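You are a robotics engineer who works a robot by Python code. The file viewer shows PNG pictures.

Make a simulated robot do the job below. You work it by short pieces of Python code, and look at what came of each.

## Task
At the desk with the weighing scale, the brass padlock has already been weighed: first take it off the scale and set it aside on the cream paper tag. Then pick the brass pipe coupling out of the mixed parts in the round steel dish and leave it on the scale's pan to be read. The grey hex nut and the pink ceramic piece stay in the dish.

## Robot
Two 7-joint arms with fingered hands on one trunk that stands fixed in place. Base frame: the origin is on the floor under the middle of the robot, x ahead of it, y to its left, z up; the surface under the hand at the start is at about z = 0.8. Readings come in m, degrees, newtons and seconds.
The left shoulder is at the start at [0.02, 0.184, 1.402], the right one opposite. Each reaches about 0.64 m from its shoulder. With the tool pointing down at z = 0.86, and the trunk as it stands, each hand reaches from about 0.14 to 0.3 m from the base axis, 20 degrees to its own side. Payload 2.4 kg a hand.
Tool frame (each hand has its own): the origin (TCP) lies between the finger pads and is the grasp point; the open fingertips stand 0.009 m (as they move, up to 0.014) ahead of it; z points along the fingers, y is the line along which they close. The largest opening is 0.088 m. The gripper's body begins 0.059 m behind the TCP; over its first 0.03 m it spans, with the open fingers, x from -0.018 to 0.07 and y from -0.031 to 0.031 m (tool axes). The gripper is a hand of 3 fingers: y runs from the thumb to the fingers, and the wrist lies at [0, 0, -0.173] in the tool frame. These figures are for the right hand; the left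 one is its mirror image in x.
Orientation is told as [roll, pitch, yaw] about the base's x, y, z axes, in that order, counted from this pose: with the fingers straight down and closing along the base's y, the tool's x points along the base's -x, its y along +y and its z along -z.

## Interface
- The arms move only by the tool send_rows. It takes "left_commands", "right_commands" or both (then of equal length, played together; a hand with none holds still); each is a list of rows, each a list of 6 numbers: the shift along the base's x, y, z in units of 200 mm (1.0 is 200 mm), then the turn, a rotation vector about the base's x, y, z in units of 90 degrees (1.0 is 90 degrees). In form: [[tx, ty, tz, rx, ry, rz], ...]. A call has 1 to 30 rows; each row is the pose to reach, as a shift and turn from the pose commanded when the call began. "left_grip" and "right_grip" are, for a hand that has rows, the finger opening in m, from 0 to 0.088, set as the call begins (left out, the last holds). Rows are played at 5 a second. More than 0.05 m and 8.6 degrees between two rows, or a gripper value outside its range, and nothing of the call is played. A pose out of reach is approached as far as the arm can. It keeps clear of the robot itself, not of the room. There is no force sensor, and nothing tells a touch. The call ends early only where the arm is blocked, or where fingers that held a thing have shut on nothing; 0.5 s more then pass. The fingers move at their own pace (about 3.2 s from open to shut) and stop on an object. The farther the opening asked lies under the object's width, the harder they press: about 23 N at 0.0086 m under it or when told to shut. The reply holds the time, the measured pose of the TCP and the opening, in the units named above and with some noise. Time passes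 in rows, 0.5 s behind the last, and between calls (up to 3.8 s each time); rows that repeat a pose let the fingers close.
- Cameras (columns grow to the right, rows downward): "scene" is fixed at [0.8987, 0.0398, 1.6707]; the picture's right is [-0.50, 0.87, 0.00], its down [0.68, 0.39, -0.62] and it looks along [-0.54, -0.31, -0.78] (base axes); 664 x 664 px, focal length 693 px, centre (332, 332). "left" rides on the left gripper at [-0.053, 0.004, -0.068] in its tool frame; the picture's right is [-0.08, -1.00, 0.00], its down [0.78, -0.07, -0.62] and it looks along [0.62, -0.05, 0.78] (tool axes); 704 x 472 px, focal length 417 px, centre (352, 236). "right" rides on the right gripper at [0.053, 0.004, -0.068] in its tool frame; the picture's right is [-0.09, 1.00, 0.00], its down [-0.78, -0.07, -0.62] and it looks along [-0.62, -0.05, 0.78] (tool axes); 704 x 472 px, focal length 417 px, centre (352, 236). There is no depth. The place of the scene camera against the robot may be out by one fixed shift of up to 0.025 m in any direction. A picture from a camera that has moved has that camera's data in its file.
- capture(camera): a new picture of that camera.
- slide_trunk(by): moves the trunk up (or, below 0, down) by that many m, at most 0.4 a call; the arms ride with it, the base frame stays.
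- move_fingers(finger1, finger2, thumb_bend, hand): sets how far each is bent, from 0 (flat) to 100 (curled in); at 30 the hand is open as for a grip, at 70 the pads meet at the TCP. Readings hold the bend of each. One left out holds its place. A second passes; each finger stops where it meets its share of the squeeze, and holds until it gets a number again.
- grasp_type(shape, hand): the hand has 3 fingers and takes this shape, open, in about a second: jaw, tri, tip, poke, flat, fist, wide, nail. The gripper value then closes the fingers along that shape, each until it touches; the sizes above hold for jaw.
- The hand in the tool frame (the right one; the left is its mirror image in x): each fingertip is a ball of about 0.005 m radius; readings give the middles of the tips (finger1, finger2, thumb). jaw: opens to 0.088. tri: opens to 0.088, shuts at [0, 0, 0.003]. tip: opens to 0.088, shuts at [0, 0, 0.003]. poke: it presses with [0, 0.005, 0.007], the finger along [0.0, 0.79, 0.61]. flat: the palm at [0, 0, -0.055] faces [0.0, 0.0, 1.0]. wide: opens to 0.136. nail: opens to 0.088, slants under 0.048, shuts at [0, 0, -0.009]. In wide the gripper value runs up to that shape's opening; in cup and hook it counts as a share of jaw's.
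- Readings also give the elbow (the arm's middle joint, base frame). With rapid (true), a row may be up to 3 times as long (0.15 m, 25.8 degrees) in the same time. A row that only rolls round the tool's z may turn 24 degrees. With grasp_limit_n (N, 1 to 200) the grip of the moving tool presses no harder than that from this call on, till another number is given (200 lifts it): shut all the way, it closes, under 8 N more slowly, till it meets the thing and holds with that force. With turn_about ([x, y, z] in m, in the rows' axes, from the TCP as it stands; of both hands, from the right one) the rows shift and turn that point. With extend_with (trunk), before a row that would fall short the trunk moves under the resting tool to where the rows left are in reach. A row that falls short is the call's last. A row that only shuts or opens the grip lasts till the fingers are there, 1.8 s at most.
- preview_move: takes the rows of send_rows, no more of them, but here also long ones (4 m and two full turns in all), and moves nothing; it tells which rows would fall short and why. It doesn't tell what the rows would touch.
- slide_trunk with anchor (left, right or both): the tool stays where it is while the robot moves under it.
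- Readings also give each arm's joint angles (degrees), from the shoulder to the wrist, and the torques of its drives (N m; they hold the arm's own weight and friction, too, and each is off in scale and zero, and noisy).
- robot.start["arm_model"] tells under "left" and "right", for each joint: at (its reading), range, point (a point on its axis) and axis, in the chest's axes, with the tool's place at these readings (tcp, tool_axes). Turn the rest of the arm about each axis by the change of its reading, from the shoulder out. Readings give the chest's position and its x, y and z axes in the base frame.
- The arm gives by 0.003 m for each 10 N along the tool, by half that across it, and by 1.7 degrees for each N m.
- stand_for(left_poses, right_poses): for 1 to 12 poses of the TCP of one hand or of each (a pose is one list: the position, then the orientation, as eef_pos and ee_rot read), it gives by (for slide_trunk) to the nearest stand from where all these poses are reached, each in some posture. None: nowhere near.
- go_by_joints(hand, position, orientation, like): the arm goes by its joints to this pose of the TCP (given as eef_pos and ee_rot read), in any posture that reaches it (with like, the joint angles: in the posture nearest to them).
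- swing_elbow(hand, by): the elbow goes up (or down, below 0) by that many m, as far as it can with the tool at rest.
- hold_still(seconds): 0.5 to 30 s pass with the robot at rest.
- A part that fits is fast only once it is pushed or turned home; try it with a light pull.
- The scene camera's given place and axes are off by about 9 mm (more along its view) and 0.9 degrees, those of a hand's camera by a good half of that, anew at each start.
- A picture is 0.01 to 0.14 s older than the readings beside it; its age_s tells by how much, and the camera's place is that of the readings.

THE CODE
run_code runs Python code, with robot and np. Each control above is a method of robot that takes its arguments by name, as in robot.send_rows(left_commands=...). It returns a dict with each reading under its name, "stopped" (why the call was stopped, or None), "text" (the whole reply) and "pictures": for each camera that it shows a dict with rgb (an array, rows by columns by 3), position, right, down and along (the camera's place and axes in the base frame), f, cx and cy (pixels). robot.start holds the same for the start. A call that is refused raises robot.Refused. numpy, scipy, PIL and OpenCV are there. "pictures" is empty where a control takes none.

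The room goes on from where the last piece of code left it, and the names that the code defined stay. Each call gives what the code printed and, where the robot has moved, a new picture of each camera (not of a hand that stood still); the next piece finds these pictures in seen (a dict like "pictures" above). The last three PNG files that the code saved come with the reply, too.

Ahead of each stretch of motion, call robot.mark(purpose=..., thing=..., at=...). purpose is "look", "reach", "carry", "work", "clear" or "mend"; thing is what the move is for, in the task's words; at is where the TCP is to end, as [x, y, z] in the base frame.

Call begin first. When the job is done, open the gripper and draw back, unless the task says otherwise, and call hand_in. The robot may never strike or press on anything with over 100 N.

Request:
begin()

```text
The code runs in /workdir/runs/start0.
time_s: 0.0
left_eef_pos: [0.2737, -0.0295, 1.1531]
left_ee_rot: [0.0, -0.1, 0.0]
left_grip_width: 0.088
left_shape: jaw
left_bend: [30.0, 30.0, 30.0]
left_fingertips: [[-0.008, 0.0487, 0.0034], [0.0082, 0.0495, 0.0032], [0.0005, -0.0502, 0.003]]
left_joint angles: [102.9, -0.5, 58.5, 98.4, 99.9, 57.5, 2.4]
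left_joint torques: [7.02, 1.18, 2.01, -0.31, -0.09, 0.0, 0.03]
left_elbow: [0.2602, 0.163, 1.4443]
right_eef_pos: [0.1785, -0.2725, 1.1535]
right_ee_rot: [0.0, 0.0, 0.0]
right_grip_width: 0.0882
right_shape: jaw
right_bend: [30.0, 30.0, 30.0]
right_fingertips: [[0.0074, 0.0485, 0.0035], [-0.0084, 0.0495, 0.0036], [-0.0002, -0.0499, 0.0029]]
right_joint angles: [127.5, -0.1, -29.6, 143.1, -64.6, 25.7, -46.8]
right_joint torques: [5.88, -0.2, -0.31, 0.21, 0.01, -0.05, 0.01]
right_elbow: [0.2229, -0.197, 1.5311]
trunk travel left (down, up): [-0.615, 0.215]
chest position: [0.0006, 0.0002, 1.4012]
chest axes: [[1.0, -0.0002, -0.0003], [0.0002, 1.0, 0.0001], [0.0003, -0.0001, 1.0]]
at 0 s; pictures: scene, right, left
```

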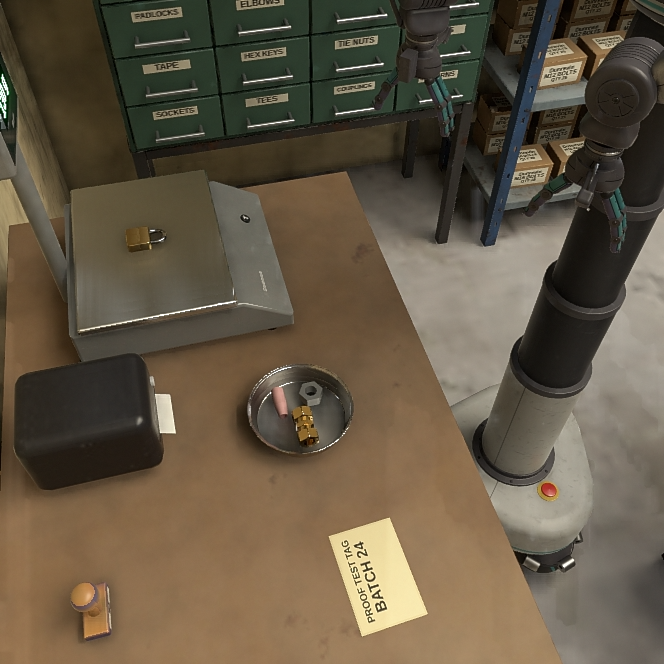

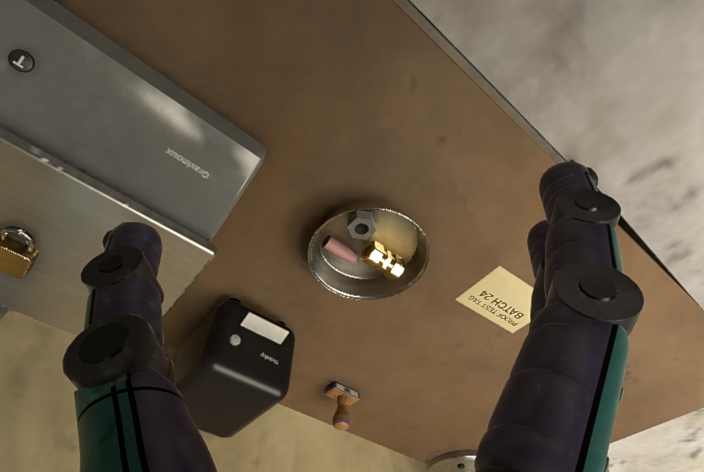

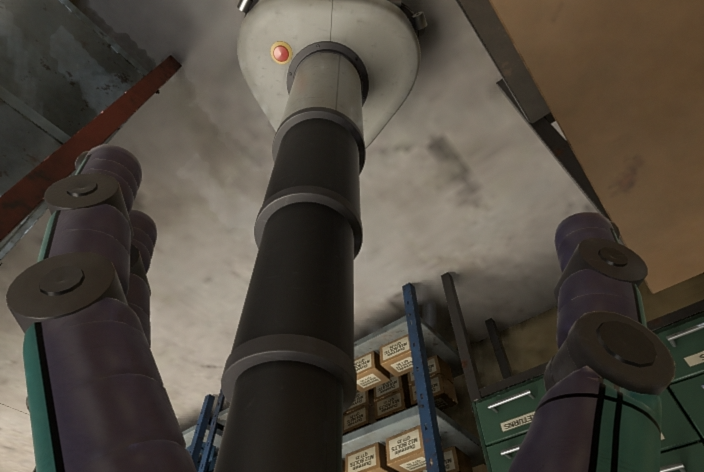

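```python
import numpy as np, cv2
from PIL import Image
s=robot.start
print(s.keys())
for k,p in s['pictures'].items():
    print(k,{a:b for a,b in p.items() if a!='rgb'})
print(s['arm_model'])
def crop(p,box,sc,name):
    im=Image.fromarray(np.asarray(p['rgb']).astype(np.uint8)).crop(box)
    im=im.resize((im.width*sc,im.height*sc),Image.BICUBIC); im.save(name)
P0=s['pictures']
crop(P0['scene'],(100,200,200,280),9,'a.png')
crop(P0['scene'],(240,350,360,470),8,'b.png')
crop(P0['right'],(300,195,440,315),7,'c.png')
```

```text
dict_keys(['stopped', 'text', 'time_s', 'left_eef_pos', 'left_ee_rot', 'left_grip_width', 'left_shape', 'left_bend', 'left_fingertips', 'left_joint angles', 'left_joint torques', 'left_elbow', 'right_eef_pos', 'right_ee_rot', 'right_grip_width', 'right_shape', 'right_bend', 'right_fingertips', 'right_joint angles', 'right_joint torques', 'right_elbow', 'trunk travel left (down, up)', 'chest position', 'chest axes', 'pictures', 'arm_model'])
scene {'position': array([0.8987, 0.0398, 1.6707]), 'right': array([-0.4985,  0.8669,  0.    ]), 'down': array([ 0.6767,  0.3891, -0.625 ]), 'along': array([-0.5418, -0.3116, -0.7806]), 'f': 693.3, 'cx': 332.0, 'cy': 332.0, 'age_s': 0.046}
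right {'position': array([ 0.1239, -0.2684,  1.2211]), 'right': array([ 8.590e-02,  9.963e-01, -9.000e-04]), 'down': array([ 0.7812, -0.0668,  0.6206]), 'along': array([ 0.6183, -0.054 , -0.7841]), 'f': 416.9, 'cx': 352.0, 'cy': 236.0, 'age_s': 0.038}
left {'position': array([ 0.3261, -0.0263,  1.2231]), 'right': array([ 8.480e-02, -9.964e-01,  1.000e-04]), 'down': array([-0.7806, -0.0664,  0.6215]), 'along': array([-0.6193, -0.0527, -0.7834]), 'f': 416.9, 'cx': 352.0, 'cy': 236.0, 'age_s': 0.025}
{'left': {'at': [102.87, -0.54, 58.52, 98.44, 99.92, 57.45, 2.43], 'range': [[-66.0, 170.0], [-23.0, 147.0], [-147.0, 147.0], [2.0, 144.0], [-164.0, 164.0], [-115.0, 115.0], [-172.0, 172.0]], 'point': [[0.0196, 0.1233, 0.0002], [0.0196, 0.1844, 0.0002], [0.0896, 0.1837, 0.0162], [0.2556, 0.1598, 0.0402], [0.2788, 0.0968, 0.006], [0.2735, -0.0297, -0.0748], [0.2735, -0.0297, -0.1298]], 'axis': [[0.0, -1.0, 0.0001], [-0.2229, 0.0001, 0.9748], [-0.9748, 0.0094, -0.2229], [0.1949, 0.5221, -0.8303], [0.0356, 0.8422, 0.538], [0.9991, -0.0425, 0.0003], [-0.0003, 0.0001, 1.0]], 'slides': [False, False, False, False, False, False, False], 'tcp': [0.2735, -0.0297, -0.2479], 'tool_axes': [[-1.0, 0.0, -0.0003], [0.0, 1.0, -0.0001], [0.0003, -0.0001, -1.0]]}, 'right': {'at': [127.52, -0.08, -29.6, 143.14, -64.64, 25.75, -46.77], 'range': [[-66.0, 170.0], [-23.0, 147.0], [-147.0, 147.0], [2.0, 144.0], [-164.0, 164.0], [-115.0, 115.0], [-172.0, 172.0]], 'point': [[0.0196, -0.1231, 0.0002], [0.0196, -0.1842, 0.0002], [0.0765, -0.1841, 0.044], [0.2232, -0.1968, 0.1279], [0.2244, -0.2282, 0.0594], [0.1769, -0.2728, -0.0758], [0.1769, -0.2729, -0.1308]], 'axis': [[0.0, -1.0, 0.0001], [0.6093, -0.0001, -0.7929], [0.7929, 0.0014, 0.6093], [0.3001, 0.8694, -0.3925], [-0.3163, -0.2975, -0.9008], [0.6846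, -0.7289, 0.0003], [0.0003, -0.0001, -1.0]], 'slides': [False, False, False, False, False, False, False], 'tcp': [0.177, -0.2729, -0.2489], 'tool_axes': [[-1.0, 0.0005, -0.0003], [0.0005, 1.0, -0.0001], [0.0003, -0.0001, -1.0]]}}
at 0 s; pictures: a.png, b.png, c.png
```

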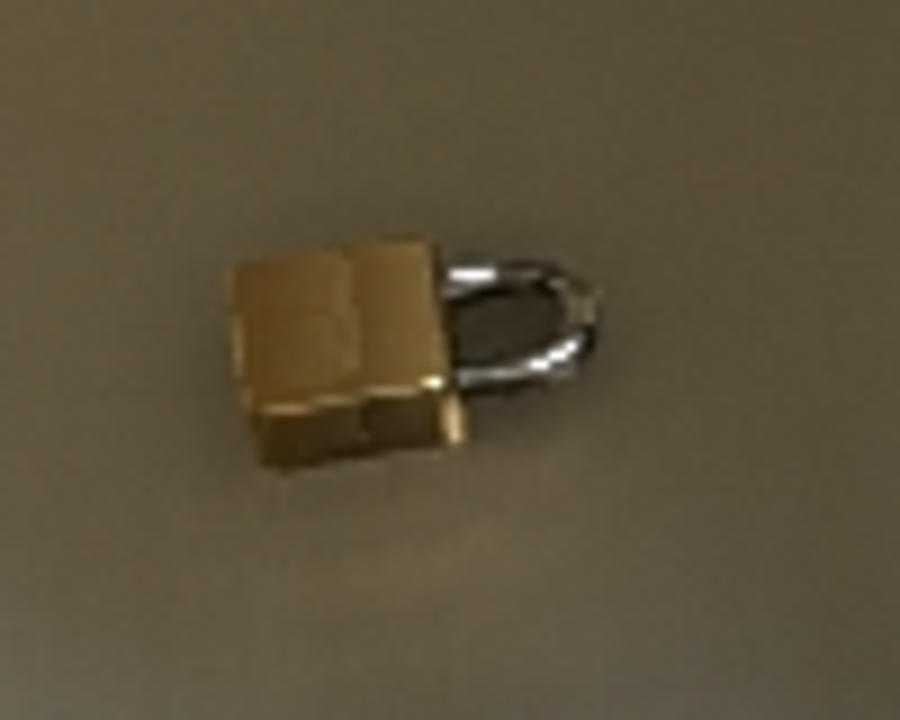

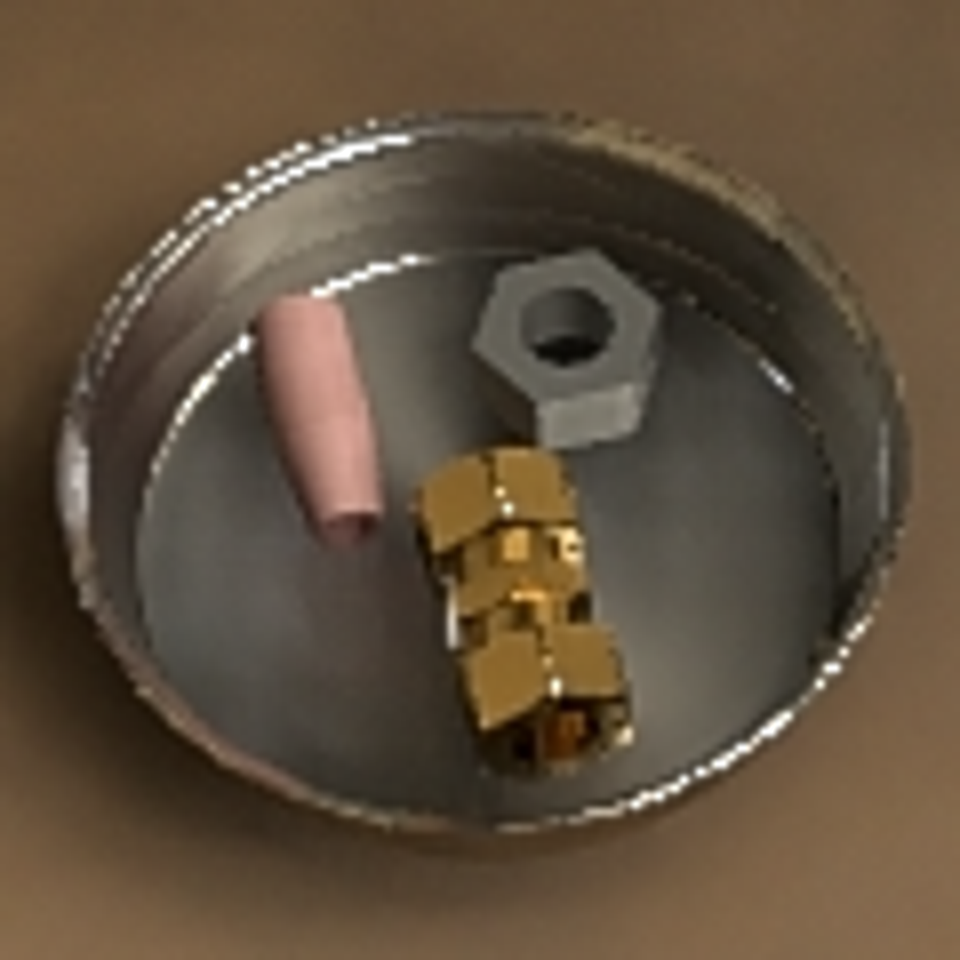

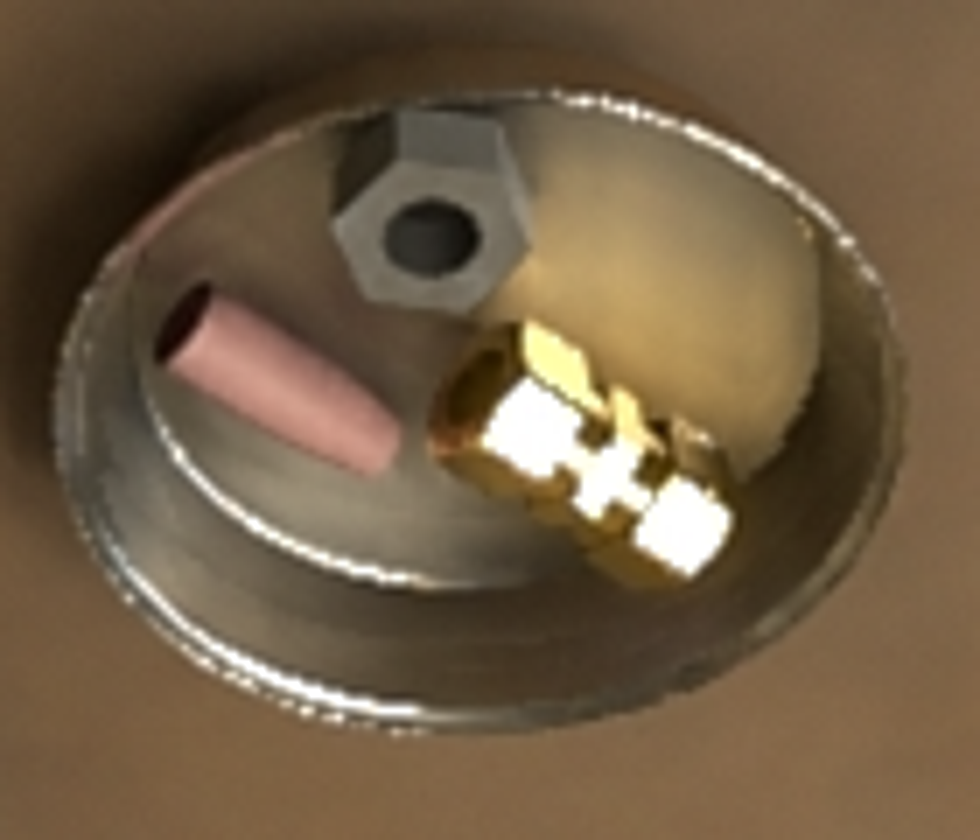

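```python
def ray(p,u,v):
    d=p['along']+p['right']*(u-p['cx'])/p['f']+p['down']*(v-p['cy'])/p['f']
    return np.array(p['position'],float),d/np.linalg.norm(d)
def onz(p,u,v,z):
    o,d=ray(p,u,v); return o+d*(z-o[2])/d[2]
def tri(*obs):
    A=np.zeros((3,3));b=np.zeros(3);R=[]
    for p,u,v in obs:
        o,d=ray(p,u,v);M=np.eye(3)-np.outer(d,d);A+=M;b+=M@o;R.append((o,M))
    x=np.linalg.solve(A,b)
    return x,[float(np.linalg.norm(M@(x-o))) for o,M in R]
def proj(p,x):
    d=np.array(x)-p['position'];z=d@p['along']
    return np.array([p['cx']+p['f']*(d@p['right'])/z,p['cy']+p['f']*(d@p['down'])/z])
np.set_printoptions(precision=4,suppress=True)
def avg(cam,n=5):
    ps=[robot.capture(camera=cam)['pictures'][cam] for i in range(n)]
    q=dict(ps[0]);q['rgb']=np.mean([np.asarray(p['rgb'],float) for p in ps],0)
    for k in('position','right','down','along'): q[k]=np.mean([p[k] for p in ps],0)
    return q
S0=avg('scene');R0=avg('right')
print({a:b for a,b in R0.items() if a!='rgb'})
crop(S0,(0,150,400,400),3,'a.png')
crop(R0,(0,0,352,330),3,'b.png')
crop(R0,(430,240,560,350),7,'c.png')
```

```text
{'position': array([ 0.1239, -0.2684,  1.2211]), 'right': array([ 0.0859,  0.9963, -0.0009]), 'down': array([ 0.7812, -0.0668,  0.6206]), 'along': array([ 0.6183, -0.054 , -0.7841]), 'f': 416.9, 'cx': 352.0, 'cy': 236.0, 'age_s': 0.038}
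at 0 s; pictures: a.png, b.png, c.png
```

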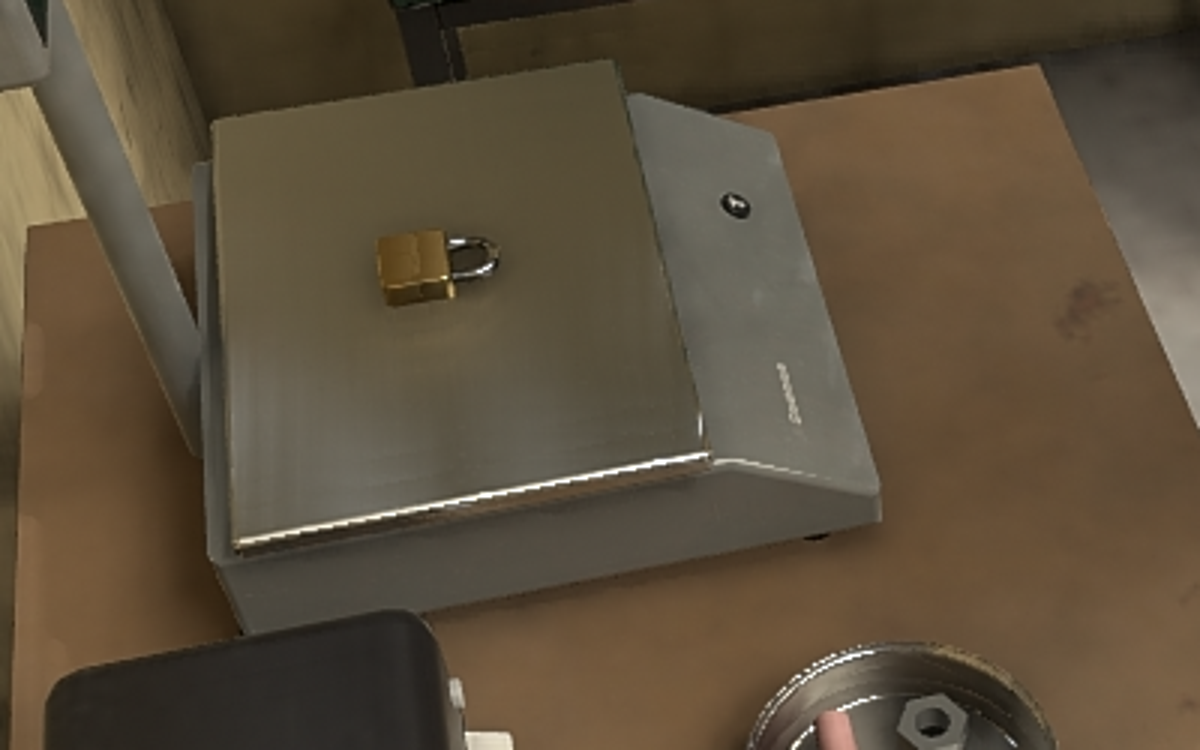

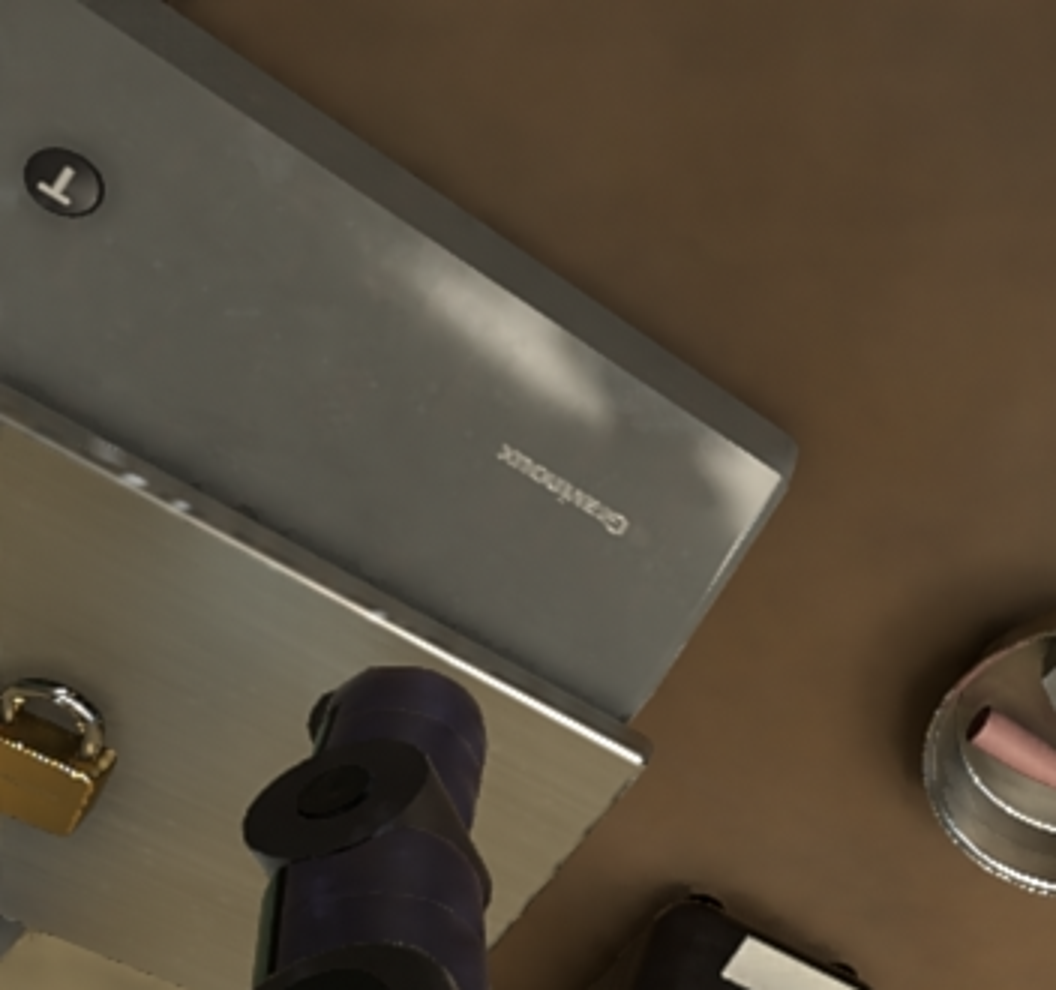

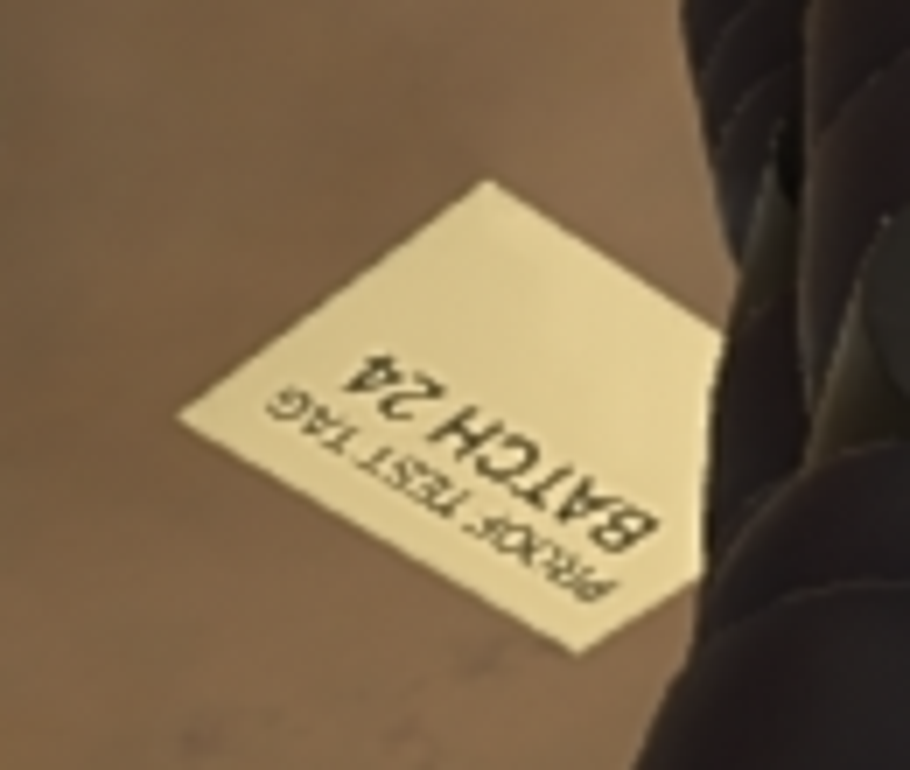

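```python
pairs={
'T':((735/3,150+205/3),(63/3,182/3)),
'pancorner':((708/3,150+455/3),(642/3,762/3)),
'scalecorner':((878/3,150+493/3),(781/3,477/3)),
'tagTL':((329,535),(430+177/7,240+416/7)),
'tagTR':((389.5,517),(430+487/7,240+179/7)),
'tagBL':((361.5,636),(430+577/7,240+655/7)),
'nut':((240+568/8,350+323/8),(300+432/7,195+237/7)),
'pinkend':((240+352/8,350+525/8),(300+392/7,195+452/7)),
'lockcorner':((100+250/9,200+412/9),(68/3,834/3)),
'lockcorner2':((100+443/9,200+383/9),(96/3,784/3)),
}
for k,(a,b) in pairs.items():
    print(k,*tri((S0,*a),(R0,*b)))
for k,uv in {'TL':(329,535),'TR':(389.5,517),'BL':(361.5,636),'BR':(428,615)}.items(): print(k,onz(S0,*uv,0.8))
crop(S0,(350,0,664,280),4,'a.png')
crop(S0,(310,500,450,650),7,'b.png')
for h in('left','right'):
    for t in s[h+'_fingertips']:
        x=np.array(s[h+'_eef_pos'])+np.array(t)*[-1,1,-1]
        print(h,x,(proj(S0,x)-[350,0])*4)
```

```text
T [ 0.1983 -0.5382  0.8689] [0.004497043265392447, 0.004497043265392362]
pancorner [ 0.3843 -0.425   0.9018] [0.005833404509318184, 0.005833404509318196]
scalecorner [ 0.3175 -0.3734  0.8343] [0.007060425221643943, 0.007060425221643936]
tagTL [ 0.59   -0.1495  0.7947] [0.006453863313038838, 0.0064538633130387995]
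tagTR [ 0.5284 -0.0923  0.7933] [0.006721941489172126, 0.006721941489172144]
tagBL [ 0.6795 -0.0527  0.7936] [0.00631931272227398, 0.006319312722273956]
nut [ 0.4231 -0.2766  0.8257] [0.0068293923797106745, 0.006829392379710745]
pinkend [ 0.4763 -0.2887  0.8203] [0.005719583998759791, 0.005719583998759621]
lockcorner [ 0.3859 -0.6198  0.92  ] [0.0017936463858558881, 0.0017936463858556208]
lockcorner2 [ 0.3642 -0.5957  0.9211] [0.0025344227233540205, 0.00253442272335429]
TL [ 0.5901 -0.1422  0.8   ]
TR [ 0.5287 -0.0851  0.8   ]
BL [ 0.6789 -0.0461  0.8   ]
BR [0.6174 0.0123 0.8   ]
left [0.2817 0.0192 1.1497] [1002.9787  957.2725]
left [0.2655 0.02   1.1499] [1023.2484  921.8372]
left [ 0.2732 -0.0797  1.1501] [665.9153 816.2569]
right [ 0.1711 -0.224   1.15  ] [348.973 481.238]
right [ 0.1869 -0.223   1.1499] [330.9695 508.0738]
right [ 0.1787 -0.3224  1.1506] [ 65.0779 403.2614]
at 0 s; pictures: a.png, b.png
```

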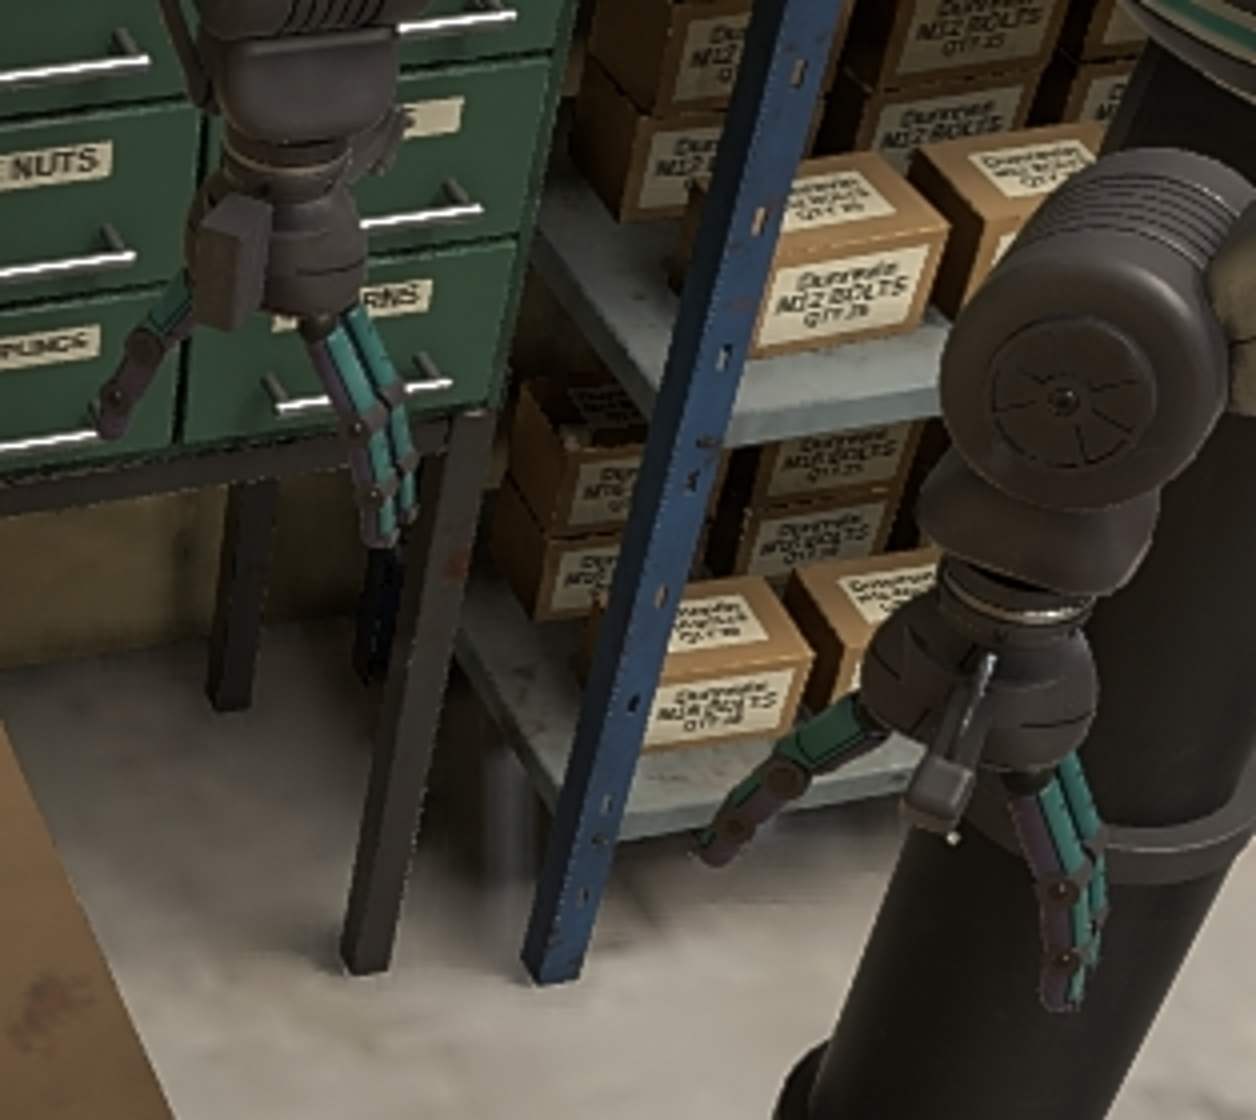

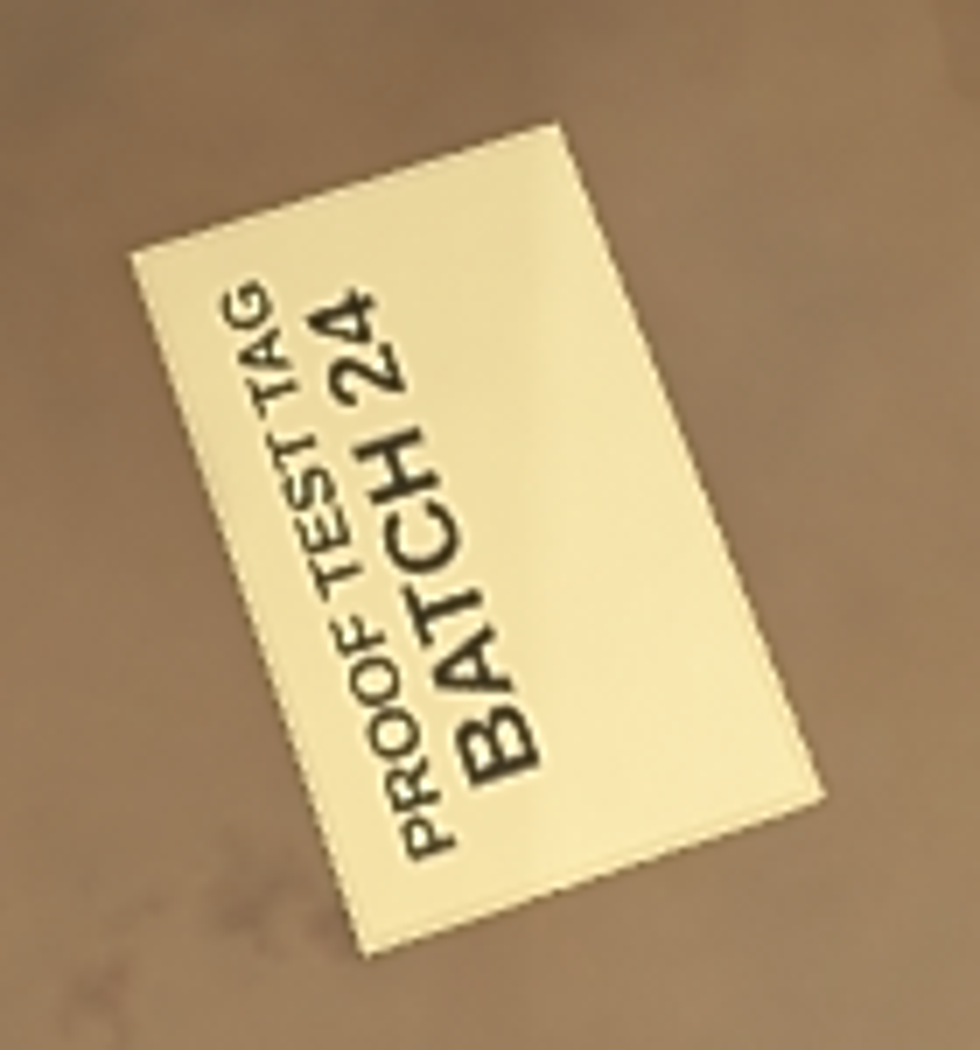

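```python
from scipy.spatial.transform import Rotation as Rot
from scipy.optimize import least_squares
def corr(p,c):
    B=np.array([p['right'],p['down'],p['along']]).T
    B2=B@Rot.from_rotvec(c[3:]).as_matrix()
    q=dict(p);q['position']=p['position']+B@c[:3];q['right'],q['down'],q['along']=B2.T
    return q
pairs['tagTL']=((310+129/7,500+255/7),pairs['tagTL'][1])
pairs['tagTR']=((310+557/7,500+121/7),pairs['tagTR'][1])
pairs['tagBL']=((310+364/7,500+959/7),pairs['tagBL'][1])
views={'S0':('s',S0),'R0':('r',R0)}
obs={k:{'S0':a,'R0':b} for k,(a,b) in pairs.items()}
known=[('S0',[0.1865,-0.2235,1.1502],(350+380/4,531/4),1),('S0',[0.1785,-0.3224,1.1505],(350+110/4,424/4),1),
('S0',[0.2817,0.0195,1.1499],(350+1058/4,992/4),1),('S0',[0.2735,-0.0795,1.1501],(350+714/4,847/4),1)]
for t in s['right_fingertips']:
    x=np.array(s['right_eef_pos'])+np.array(t)*[-1,1,-1]; print(proj(R0,x))
def BA(verbose=True):
    keys=list(obs)
    X0=np.array([tri(*[(views[v][1],*uv) for v,uv in obs[k].items()])[0] for k in keys])
    def res(z):
        cs={'s':z[:6],'r':z[6:12]};X=z[12:].reshape(-1,3)
        V={v:corr(p,cs[t]) for v,(t,p) in views.items()}
        r=[z[:3]/0.014,z[3:6]/np.radians(0.6),z[6:9]/0.003,z[9:12]/np.radians(0.35)]
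        for k,x in zip(keys,X):
            for v,uv in obs[k].items(): r.append((proj(V[v],x)-uv)/(0.7 if views[v][0]=='s' else 1.0))
        for v,x,uv,sg in known: r.append((proj(V[v],x)-uv)/sg)
        zt=[x[2] for k,x in zip(keys,X) if k.startswith('tag')]
        r.append((np.array(zt)-np.mean(zt))/0.0005)
        return np.concatenate(r)
    o=least_squares(res,np.r_[np.zeros(12),X0.ravel()],loss='soft_l1',x_scale=0.01)
    cov=np.linalg.inv(o.jac.T@o.jac);sd=np.sqrt(np.diag(cov))
    cs={'s':o.x[:6],'r':o.x[6:12]}
    V={v:corr(p,cs[t]) for v,(t,p) in views.items()}
    X=dict(zip(keys,o.x[12:].reshape(-1,3)))
    if verbose:
        print(cs,o.cost)
        for i,k in enumerate(keys): print(k,X[k],sd[12+3*i:15+3*i],{v:np.round(proj(V[v],X[k])-uv,1).tolist() for v,uv in obs[k].items()})
    return cs,V,X
cs,V,X=BA()
```

```text
[596.2442 184.3877]
[580.9642 245.0134]
[130.01   248.0648]
{'s': array([-0.0116, -0.0063,  0.0034,  0.0009, -0.0005, -0.0096]), 'r': array([ 0.0012, -0.0001, -0.0083, -0.0007, -0.0014, -0.002 ])} 4.725582485354493
T [ 0.1965 -0.5527  0.8637] [0.0036 0.0048 0.0049] {'S0': [-0.0, -0.0], 'R0': [0.0, -0.0]}
pancorner [ 0.3865 -0.4327  0.9032] [0.0028 0.0033 0.0038] {'S0': [-0.3, -0.2], 'R0': [0.5, -0.2]}
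scalecorner [ 0.3177 -0.3809  0.8355] [0.003  0.0031 0.0044] {'S0': [-0.3, -0.2], 'R0': [0.5, -0.2]}
tagTL [ 0.5894 -0.1543  0.7997] [0.0033 0.0026 0.0049] {'S0': [0.1, -0.0], 'R0': [-0.1, 0.1]}
tagTR [ 0.5256 -0.0977  0.7997] [0.0033 0.0023 0.0049] {'S0': [-0.0, -0.0], 'R0': [0.0, 0.0]}
tagBL [ 0.6764 -0.0569  0.7998] [0.0038 0.0026 0.0049] {'S0': [-0.2, -0.0], 'R0': [0.4, -0.2]}
nut [ 0.4228 -0.2822  0.8298] [0.0029 0.0026 0.0042] {'S0': [-0.0, -0.0], 'R0': [0.1, -0.0]}
pinkend [ 0.4764 -0.2942  0.8246] [0.003  0.0029 0.0044] {'S0': [0.3, 0.1], 'R0': [-0.6, 0.2]}
lockcorner [ 0.3891 -0.6313  0.9196] [0.0031 0.0048 0.0042] {'S0': [0.2, 0.4], 'R0': [-0.4, 0.2]}
lockcorner2 [ 0.367  -0.6073  0.9204] [0.0031 0.0045 0.0041] {'S0': [0.1, 0.1], 'R0': [-0.1, 0.1]}
at 0 s; pictures: none, as the robot has not moved
```

```python
q=dict(R0);q['rgb']=255*(R0['rgb']/255)**0.6
crop(q,(60,200,200,340),6,'a.png')
crop(q,(500,140,660,320),6,'b.png')
Sc=V['S0']
for n,(u,v) in {'a':(232,262),'b':(432,240),'c':(445,383),'d':(245,412),'sh':(600,315)}.items():
    print(n,onz(Sc,100+u/9,200+v/9,0.92 if n!='sh' else 0.913))
for u,v in [(213,120),(612,60),(708,455),(237,545)]: print('pan',onz(Sc,u/3,150+v/3,0.903))
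print('tag',np.mean([onz(Sc,310+u/7,500+v/7,0.8) for u,v in[(129,255),(557,121),(364,959),(827,796)]],0))
print('coup',tri((Sc,240+505/8,350+490/8),(V['R0'],300+530/7,195+425/7)),tri((Sc,240+545/8,350+665/8),(V['R0'],300+683/7,195+528/7)))
```

```text
a [ 0.3618 -0.6593  0.92  ]
b [ 0.3396 -0.6329  0.92  ]
c [ 0.3664 -0.6077  0.92  ]
d [ 0.3894 -0.6325  0.92  ]
sh [ 0.3344 -0.6013  0.913 ]
pan [ 0.3229 -0.8186  0.903 ]
pan [ 0.1647 -0.6575  0.903 ]
pan [ 0.3865 -0.4323  0.903 ]
pan [ 0.5461 -0.5909  0.903 ]
tag [ 0.6009 -0.0772  0.8   ]
coup (array([ 0.4621, -0.2693,  0.8362]), [0.0016850364961805973, 0.0016850364961806595]) (array([ 0.489 , -0.2435,  0.837 ]), [0.0025410932845747903, 0.002541093284574739])
at 0 s; pictures: a.png, b.png
```

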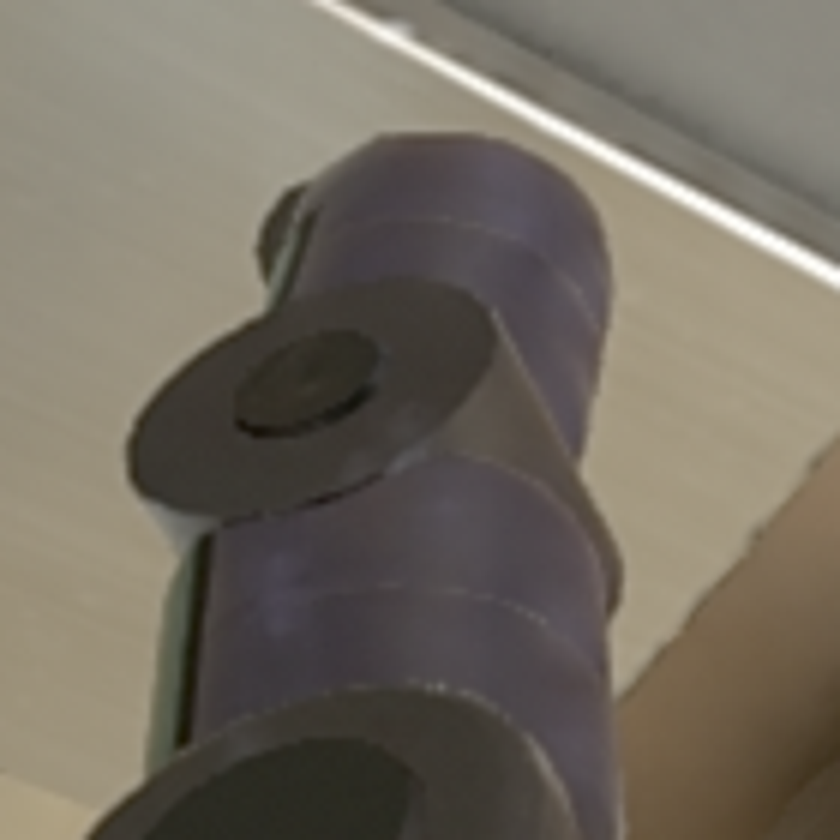

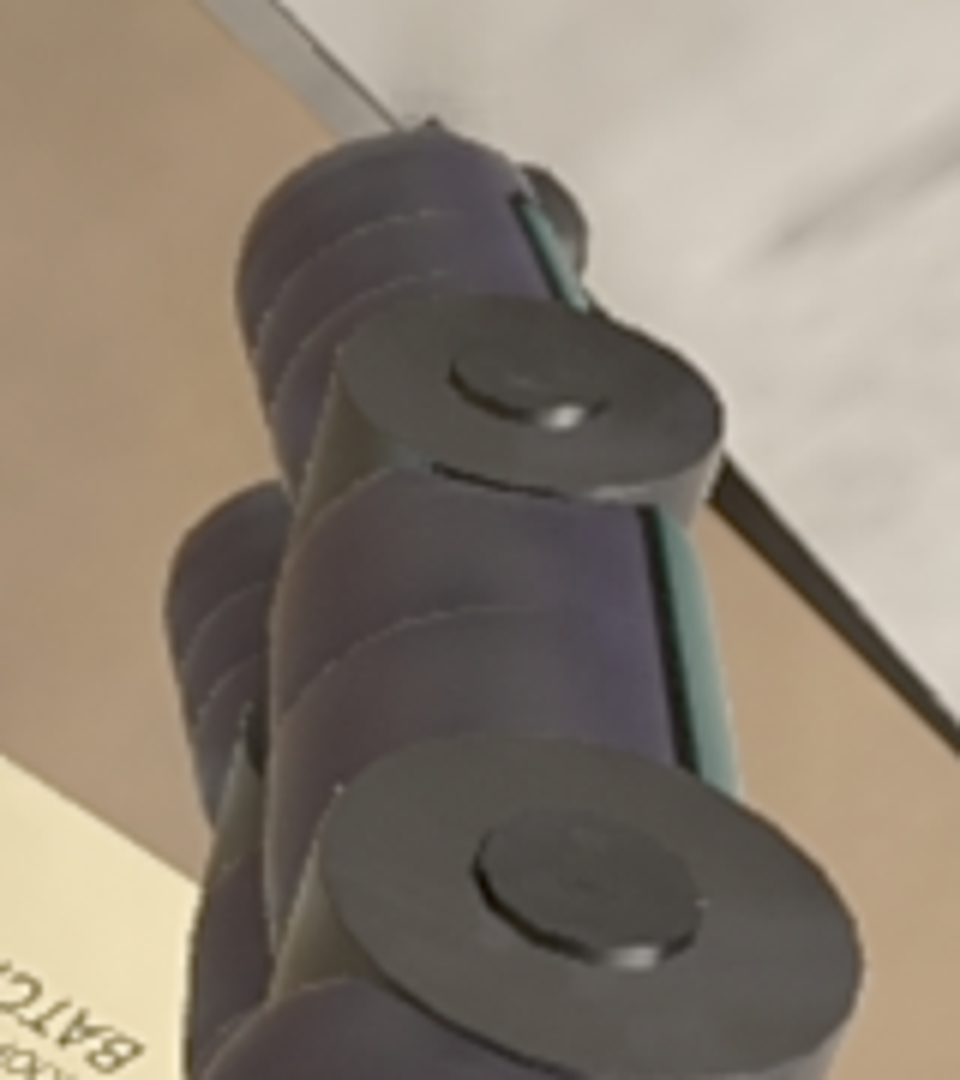

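```python
tp=np.array([0.177,-0.2727,1.153])
Rt=np.diag([-1.,1,-1])
base=R0['position']-Rt@np.array([0.053,0.004,-0.068])
print(base)
for t,uv in zip([[0.008,0.049,0.003],[-0.008,0.049,0.003],[0,-0.05,0.003]],[(566.7,186.7),(550.8,241.7),(135.3,247)]):
    known.append(('R0',base+Rt@np.array(t),uv,4))
cs,V,X=BA()
Sc=V['S0']
e1,e2=onz(Sc,346,171,0.8),onz(Sc,553,664,0.8);print('edge',e1,e2)
n=np.cross(e2-e1,[0,0,1]);n/=np.linalg.norm(n)
for p in([0.2737,-0.085,.8],[0.345,-0.03,.8],[0.1785,-0.33,.8]): print('dist',(np.array(p)-e1)@n)
def Rtool(psi,tau):
    a,t=np.radians([psi,tau])
    z=np.array([np.sin(t)*np.cos(a),np.sin(t)*np.sin(a),-np.cos(t)]);x=np.array([np.cos(t)*np.cos(a),np.cos(t)*np.sin(a),np.sin(t)])
    return np.array([x,np.cross(z,x),z]).T
def rpy(R): return Rot.from_matrix(R@Rt.T).as_euler('xyz',degrees=True)
def Rof(e): return Rot.from_euler('xyz',e,degrees=True).as_matrix()@Rt
for tau in(40,43,46,50):
    poses=[[0.358,-0.627,0.92,*rpy(Rtool(-47,tau))],[0.585,-0.08,0.817,*rpy(Rtool(10,tau))]]
    print(tau,np.round(poses,3))
    for ps in(poses[:1],poses[1:],poses): print(robot.stand_for(right_poses=[list(map(float,p)) for p in ps]))
```

```text
[ 0.1769 -0.2724  1.1531]
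{'s': array([-0.0138, -0.0053,  0.0041,  0.0017,  0.0026, -0.0109]), 'r': array([ 0.0029, -0.0013, -0.0084, -0.001 , -0.0029, -0.0009])} 5.465061812776275
T [ 0.1954 -0.5518  0.8626] [0.0022 0.0034 0.0038] {'S0': [0.1, 0.1], 'R0': [-0.1, 0.0]}
pancorner [ 0.3858 -0.4319  0.9024] [0.002  0.0023 0.0027] {'S0': [-0.2, -0.2], 'R0': [0.3, -0.1]}
scalecorner [ 0.3168 -0.3798  0.8348] [0.0021 0.0022 0.0031] {'S0': [-0.2, -0.1], 'R0': [0.3, -0.1]}
tagTL [ 0.5887 -0.1536  0.7993] [0.003  0.0024 0.0036] {'S0': [0.1, -0.0], 'R0': [-0.1, 0.1]}
tagTR [ 0.5249 -0.097   0.7993] [0.0029 0.0021 0.0035] {'S0': [0.0, 0.0], 'R0': [-0.0, -0.0]}
tagBL [ 0.6757 -0.0563  0.7993] [0.0035 0.0025 0.0036] {'S0': [-0.2, -0.0], 'R0': [0.5, -0.2]}
nut [ 0.4221 -0.2813  0.8293] [0.0023 0.0021 0.003 ] {'S0': [0.0, 0.0], 'R0': [-0.1, 0.0]}
pinkend [ 0.4756 -0.2934  0.824 ] [0.0025 0.0024 0.0032] {'S0': [0.3, 0.1], 'R0': [-0.7, 0.2]}
lockcorner [ 0.3882 -0.6307  0.9185] [0.0023 0.0034 0.0032] {'S0': [0.2, 0.2], 'R0': [-0.3, 0.1]}
lockcorner2 [ 0.3662 -0.6068  0.9193] [0.0022 0.0032 0.0031] {'S0': [0.0, 0.0], 'R0': [-0.0, 0.0]}
edge [-0.0758 -0.5044  0.8   ] [0.5891 0.1505 0.8   ]
dist -0.0535457696381701
dist -0.042691380226734174
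dist 0.054183570461281666
40 [[   0.358   -0.627    0.92     0.      40.     133.   ]
 [   0.585   -0.08     0.817    0.      40.    -170.   ]]
{'stopped': None, 'text': 'by: None', 'by': None, 'pictures': {}}
{'stopped': None, 'text': 'by: None', 'by': None, 'pictures': {}}
{'stopped': None, 'text': 'by: None', 'by': None, 'pictures': {}}
43 [[   0.358   -0.627    0.92     0.      43.     133.   ]
 [   0.585   -0.08     0.817    0.      43.    -170.   ]]
{'stopped': None, 'text': 'by: None', 'by': None, 'pictures': {}}
{'stopped': None, 'text': 'by: None', 'by': None, 'pictures': {}}
{'stopped': None, 'text': 'by: None', 'by': None, 'pictures': {}}
46 [[   0.358   -0.627    0.92     0.      46.     133.   ]
 [   0.585   -0.08     0.817    0.      46.    -170.   ]]
{'stopped': None, 'text': 'by: -0.3', 'by': -0.3, 'pictures': {}}
{'stopped': None, 'text': 'by: None', 'by': None, 'pictures': {}}
{'stopped': None, 'text': 'by: None', 'by': None, 'pictures': {}}
50 [[   0.358   -0.627    0.92     0.      50.     133.   ]
 [   0.585   -0.08     0.817    0.      50.    -170.   ]]
{'stopped': None, 'text': 'by: -0.4', 'by': -0.4, 'pictures': {}}
{'stopped': None, 'text': 'by: None', 'by': None, 'pictures': {}}
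{'stopped': None, 'text': 'by: None', 'by': None, 'pictures': {}}
at 0 s; pictures: scene
```

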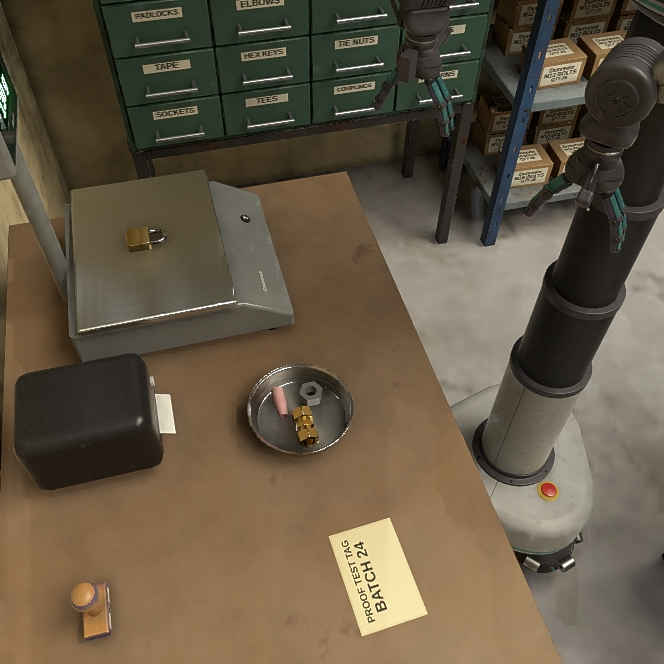

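```python
AM=s['arm_model']
def fk(q,hand='right',chest=(0,0,1.4012)):
    m=AM[hand];R=np.eye(3);t=np.zeros(3);pts=[]
    for i in range(7):
        p=np.array(m['point'][i]);pts.append(R@p+t+chest)
        a=np.array(m['axis'][i]);Ri=Rot.from_rotvec(a/np.linalg.norm(a)*np.radians(q[i]-m['at'][i])).as_matrix()
        t=t+R@(p-Ri@p);R=R@Ri
    return R@np.array(m['tcp'])+t+chest,R@np.array(m['tool_axes']).T,np.array(pts)
for e in (2,5,10,15,20,25,30,35,40,50):
    _,_,pts=fk([90,0,0,e,0,0,0]);print(e,np.linalg.norm(pts[5]-pts[1]))
def sf(p,R,hand='right'): return robot.stand_for(**{hand+'_poses':[[*map(float,p),*map(float,rpy(R))]]})['by']
sh=np.array([0.0202,-0.184])
import time
t0=time.time()
for tau in(45,50,55,60,70):
    out=[]
    for x in(0.55,0.565,0.58,0.595):
        p=np.array([x,-0.085,0.817]);R=Rtool(10,tau)
        out.append((x,round(np.linalg.norm((p-0.173*R[:,2])[:2]-sh),3),sf(p,R)))
    print(tau,out,time.time()-t0)
```

```text
2 0.46082460663679015
5 0.46182890427014345
10 0.4628002430412913
15 0.46289200408797104
20 0.4621040119109835
25 0.46043777362004057
30 0.45789647621504914
35 0.45448498084350575
40 0.45020981405878424
50 0.43910282637629017
45 [(0.55, np.float64(0.417), -0.4), (0.565, np.float64(0.431), -0.4), (0.58, np.float64(0.446), None), (0.595, np.float64(0.461), None)] 0.22933459281921387
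50 [(0.55, np.float64(0.406), -0.5), (0.565, np.float64(0.421), -0.5), (0.58, np.float64(0.436), -0.5), (0.595, np.float64(0.451), None)] 0.4402446746826172
55 [(0.55, np.float64(0.397), -0.5), (0.565, np.float64(0.412), -0.5), (0.58, np.float64(0.427), -0.5), (0.595, np.float64(0.442), None)] 0.6622731685638428
60 [(0.55, np.float64(0.389), -0.5), (0.565, np.float64(0.404), -0.5), (0.58, np.float64(0.419), -0.5), (0.595, np.float64(0.433), -0.5)] 0.8851315975189209
70 [(0.55, np.float64(0.376), -0.5), (0.565, np.float64(0.391), -0.5), (0.58, np.float64(0.406), -0.5), (0.595, np.float64(0.421), -0.5)] 1.1261355876922607
at 0 s; pictures: scene
```

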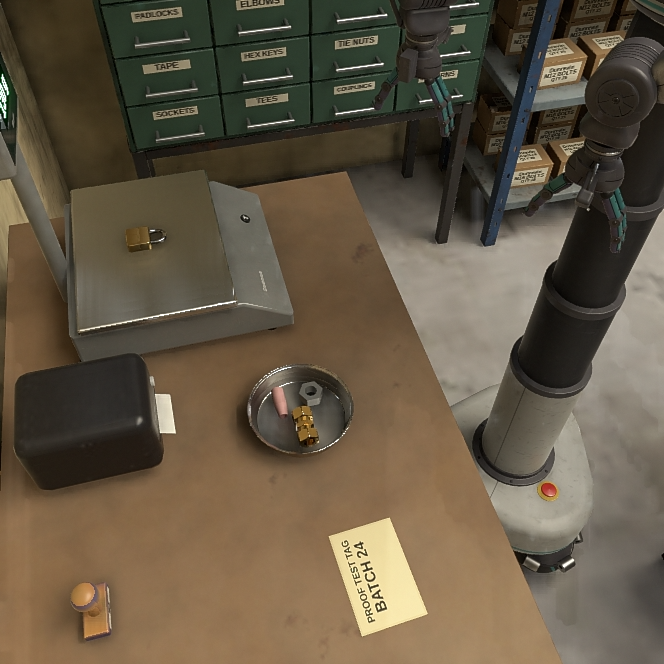

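```python
from scipy.spatial.transform import Slerp
cur_p=np.array([0.177,-0.2727,1.153]);cur_R=Rt.copy()
def rows_of(poses,p0=None,R0_=None):
    p0=cur_p if p0 is None else p0;R0_=cur_R if R0_ is None else R0_
    return [[*map(float,(p-p0)/0.2),*map(float,Rot.from_matrix(R@R0_.T).as_rotvec()/(np.pi/2))] for p,R in poses]
def ease(n,a=0.25):
    t=np.linspace(0,1,2001);v=np.minimum(1,np.minimum(t,1-t)/a+0.15);c=np.cumsum(v);c=(c-c[0])/(c[-1]-c[0])
    return np.interp(np.arange(1,n+1)/n,t,c)
def line(p0,Ra,p1,Rb,n):
    sl=Slerp([0,1],Rot.from_matrix([Ra,Rb]))
    return [(p0+(np.array(p1)-p0)*u,sl(min(u,1)).as_matrix()) for u in ease(n)]
Rg=Rtool(-47,48)
P1=np.array([0.30,-0.56,1.04])
path=line(cur_p,cur_R,P1,Rg,22)
r=robot.preview_move(right_commands=rows_of(path));print(r)
ext=[(P1+[0,0,-0.01*i],Rg) for i in range(1,9)]
print([round(np.linalg.norm(p-0.173*R[:,2]-[0.0202,-0.184,1.4014]),3) for p,R in ext])
r=robot.preview_move(right_commands=rows_of(path+ext));print(r)
```

```text
{'stopped': None, 'text': 'every row is in reach\nright fingertips at the last pose, as now bent (base frame): [[0.27, -0.6, 1.043], [0.263, -0.592, 1.031], [0.338, -0.528, 1.038]]', 'every row is in reach': '', 'right fingertips at the last pose, as now bent (base frame)': [[0.27, -0.6, 1.043], [0.263, -0.592, 1.031], [0.338, -0.528, 1.038]], 'pictures': {}}
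[np.float64(0.426), np.float64(0.432), np.float64(0.439), np.float64(0.445), np.float64(0.451), np.float64(0.458), np.float64(0.465), np.float64(0.472)]
{'stopped': None, 'text': 'right hand would fall short: row 30 (row 30: the arm is stretched; short by 0.011 m and 0.0 degrees; the last pose is in reach with the trunk moved by -0.1 m; with extend_with the robot looks for a place from which the rows are in reach)\nright fingertips at the last pose, as now bent (base frame): [[0.27, -0.6, 0.963], [0.263, -0.592, 0.951], [0.338, -0.528, 0.958]]', 'right hand would fall short': 'row 30 (row 30: the arm is stretched; short by 0.011 m and 0.0 degrees; the last pose is in reach with the trunk moved by -0.1 m; with extend_with the robot looks for a place from which the rows are in reach)', 'right fingertips at the last pose, as now bent (base frame)': [[0.27, -0.6, 0.963], [0.263, -0.592, 0.951], [0.338, -0.528, 0.958]], 'pictures': {}}
at 0 s; pictures: scene
```

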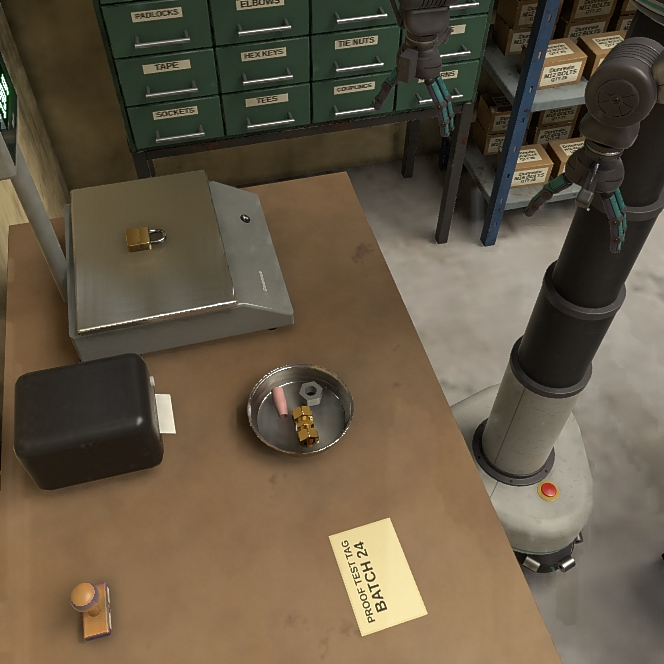

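```python
L0=P0['left'];print('edge by left cam',[(onz(L0,u,v,0.8)-e1)@n for u,v in[(498,0),(608,208)]])
def show(r):
    for k in('stopped','time_s','right_eef_pos','right_ee_rot','right_grip_width','right_bend','right_fingertips','right_joint angles','right_joint torques','right_elbow','chest position','left_eef_pos'): print(k,r.get(k))
def play(path,**kw):
    global cur_p,cur_R,last
    r=robot.send_rows(right_commands=rows_of(path),**kw)
    cur_p,cur_R=np.array(path[-1][0]),path[-1][1]
    last=r;show(r);print('aim',cur_p,rpy(cur_R))
    return r
P1=np.array([0.312,-0.577,1.03])
path=line(cur_p,cur_R,P1,Rg,22)
print(robot.preview_move(right_commands=rows_of(path))['text'])
robot.mark(purpose='reach',thing='brass padlock',at=[0.359,-0.628,0.919])
r=play(path,right_grip=0.066)
```

```text
edge by left cam [np.float64(-0.0005634604508569391), np.float64(-0.0027100379517281466)]
every row is in reach
right fingertips at the last pose, as now bent (base frame): [[0.282, -0.617, 1.033], [0.275, -0.609, 1.021], [0.35, -0.545, 1.028]]
stopped None
time_s 4.9
right_eef_pos [0.3119, -0.577, 1.0297]
right_ee_rot [0.2, 48.1, 133.3]
right_grip_width 0.0636
right_bend [40.0, 40.0, 41.0]
right_fingertips [[0.0077, 0.0373, 0.0028], [-0.0076, 0.0381, 0.0036], [0.0003, -0.0393, 0.003]]
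right_joint angles [40.0, 19.9, -87.2, 46.7, -3.3, 33.5, -146.1]
right_joint torques [4.72, 6.12, -0.72, 1.19, 0.13, -0.24, 0.04]
right_elbow [0.1562, -0.2907, 1.2374]
chest position [0.0005, 0.0001, 1.4012]
left_eef_pos [0.274, -0.0297, 1.1528]
aim [ 0.312 -0.577  1.03 ] [  0.  48. 133.]
at 5 s; pictures: scene, right
```

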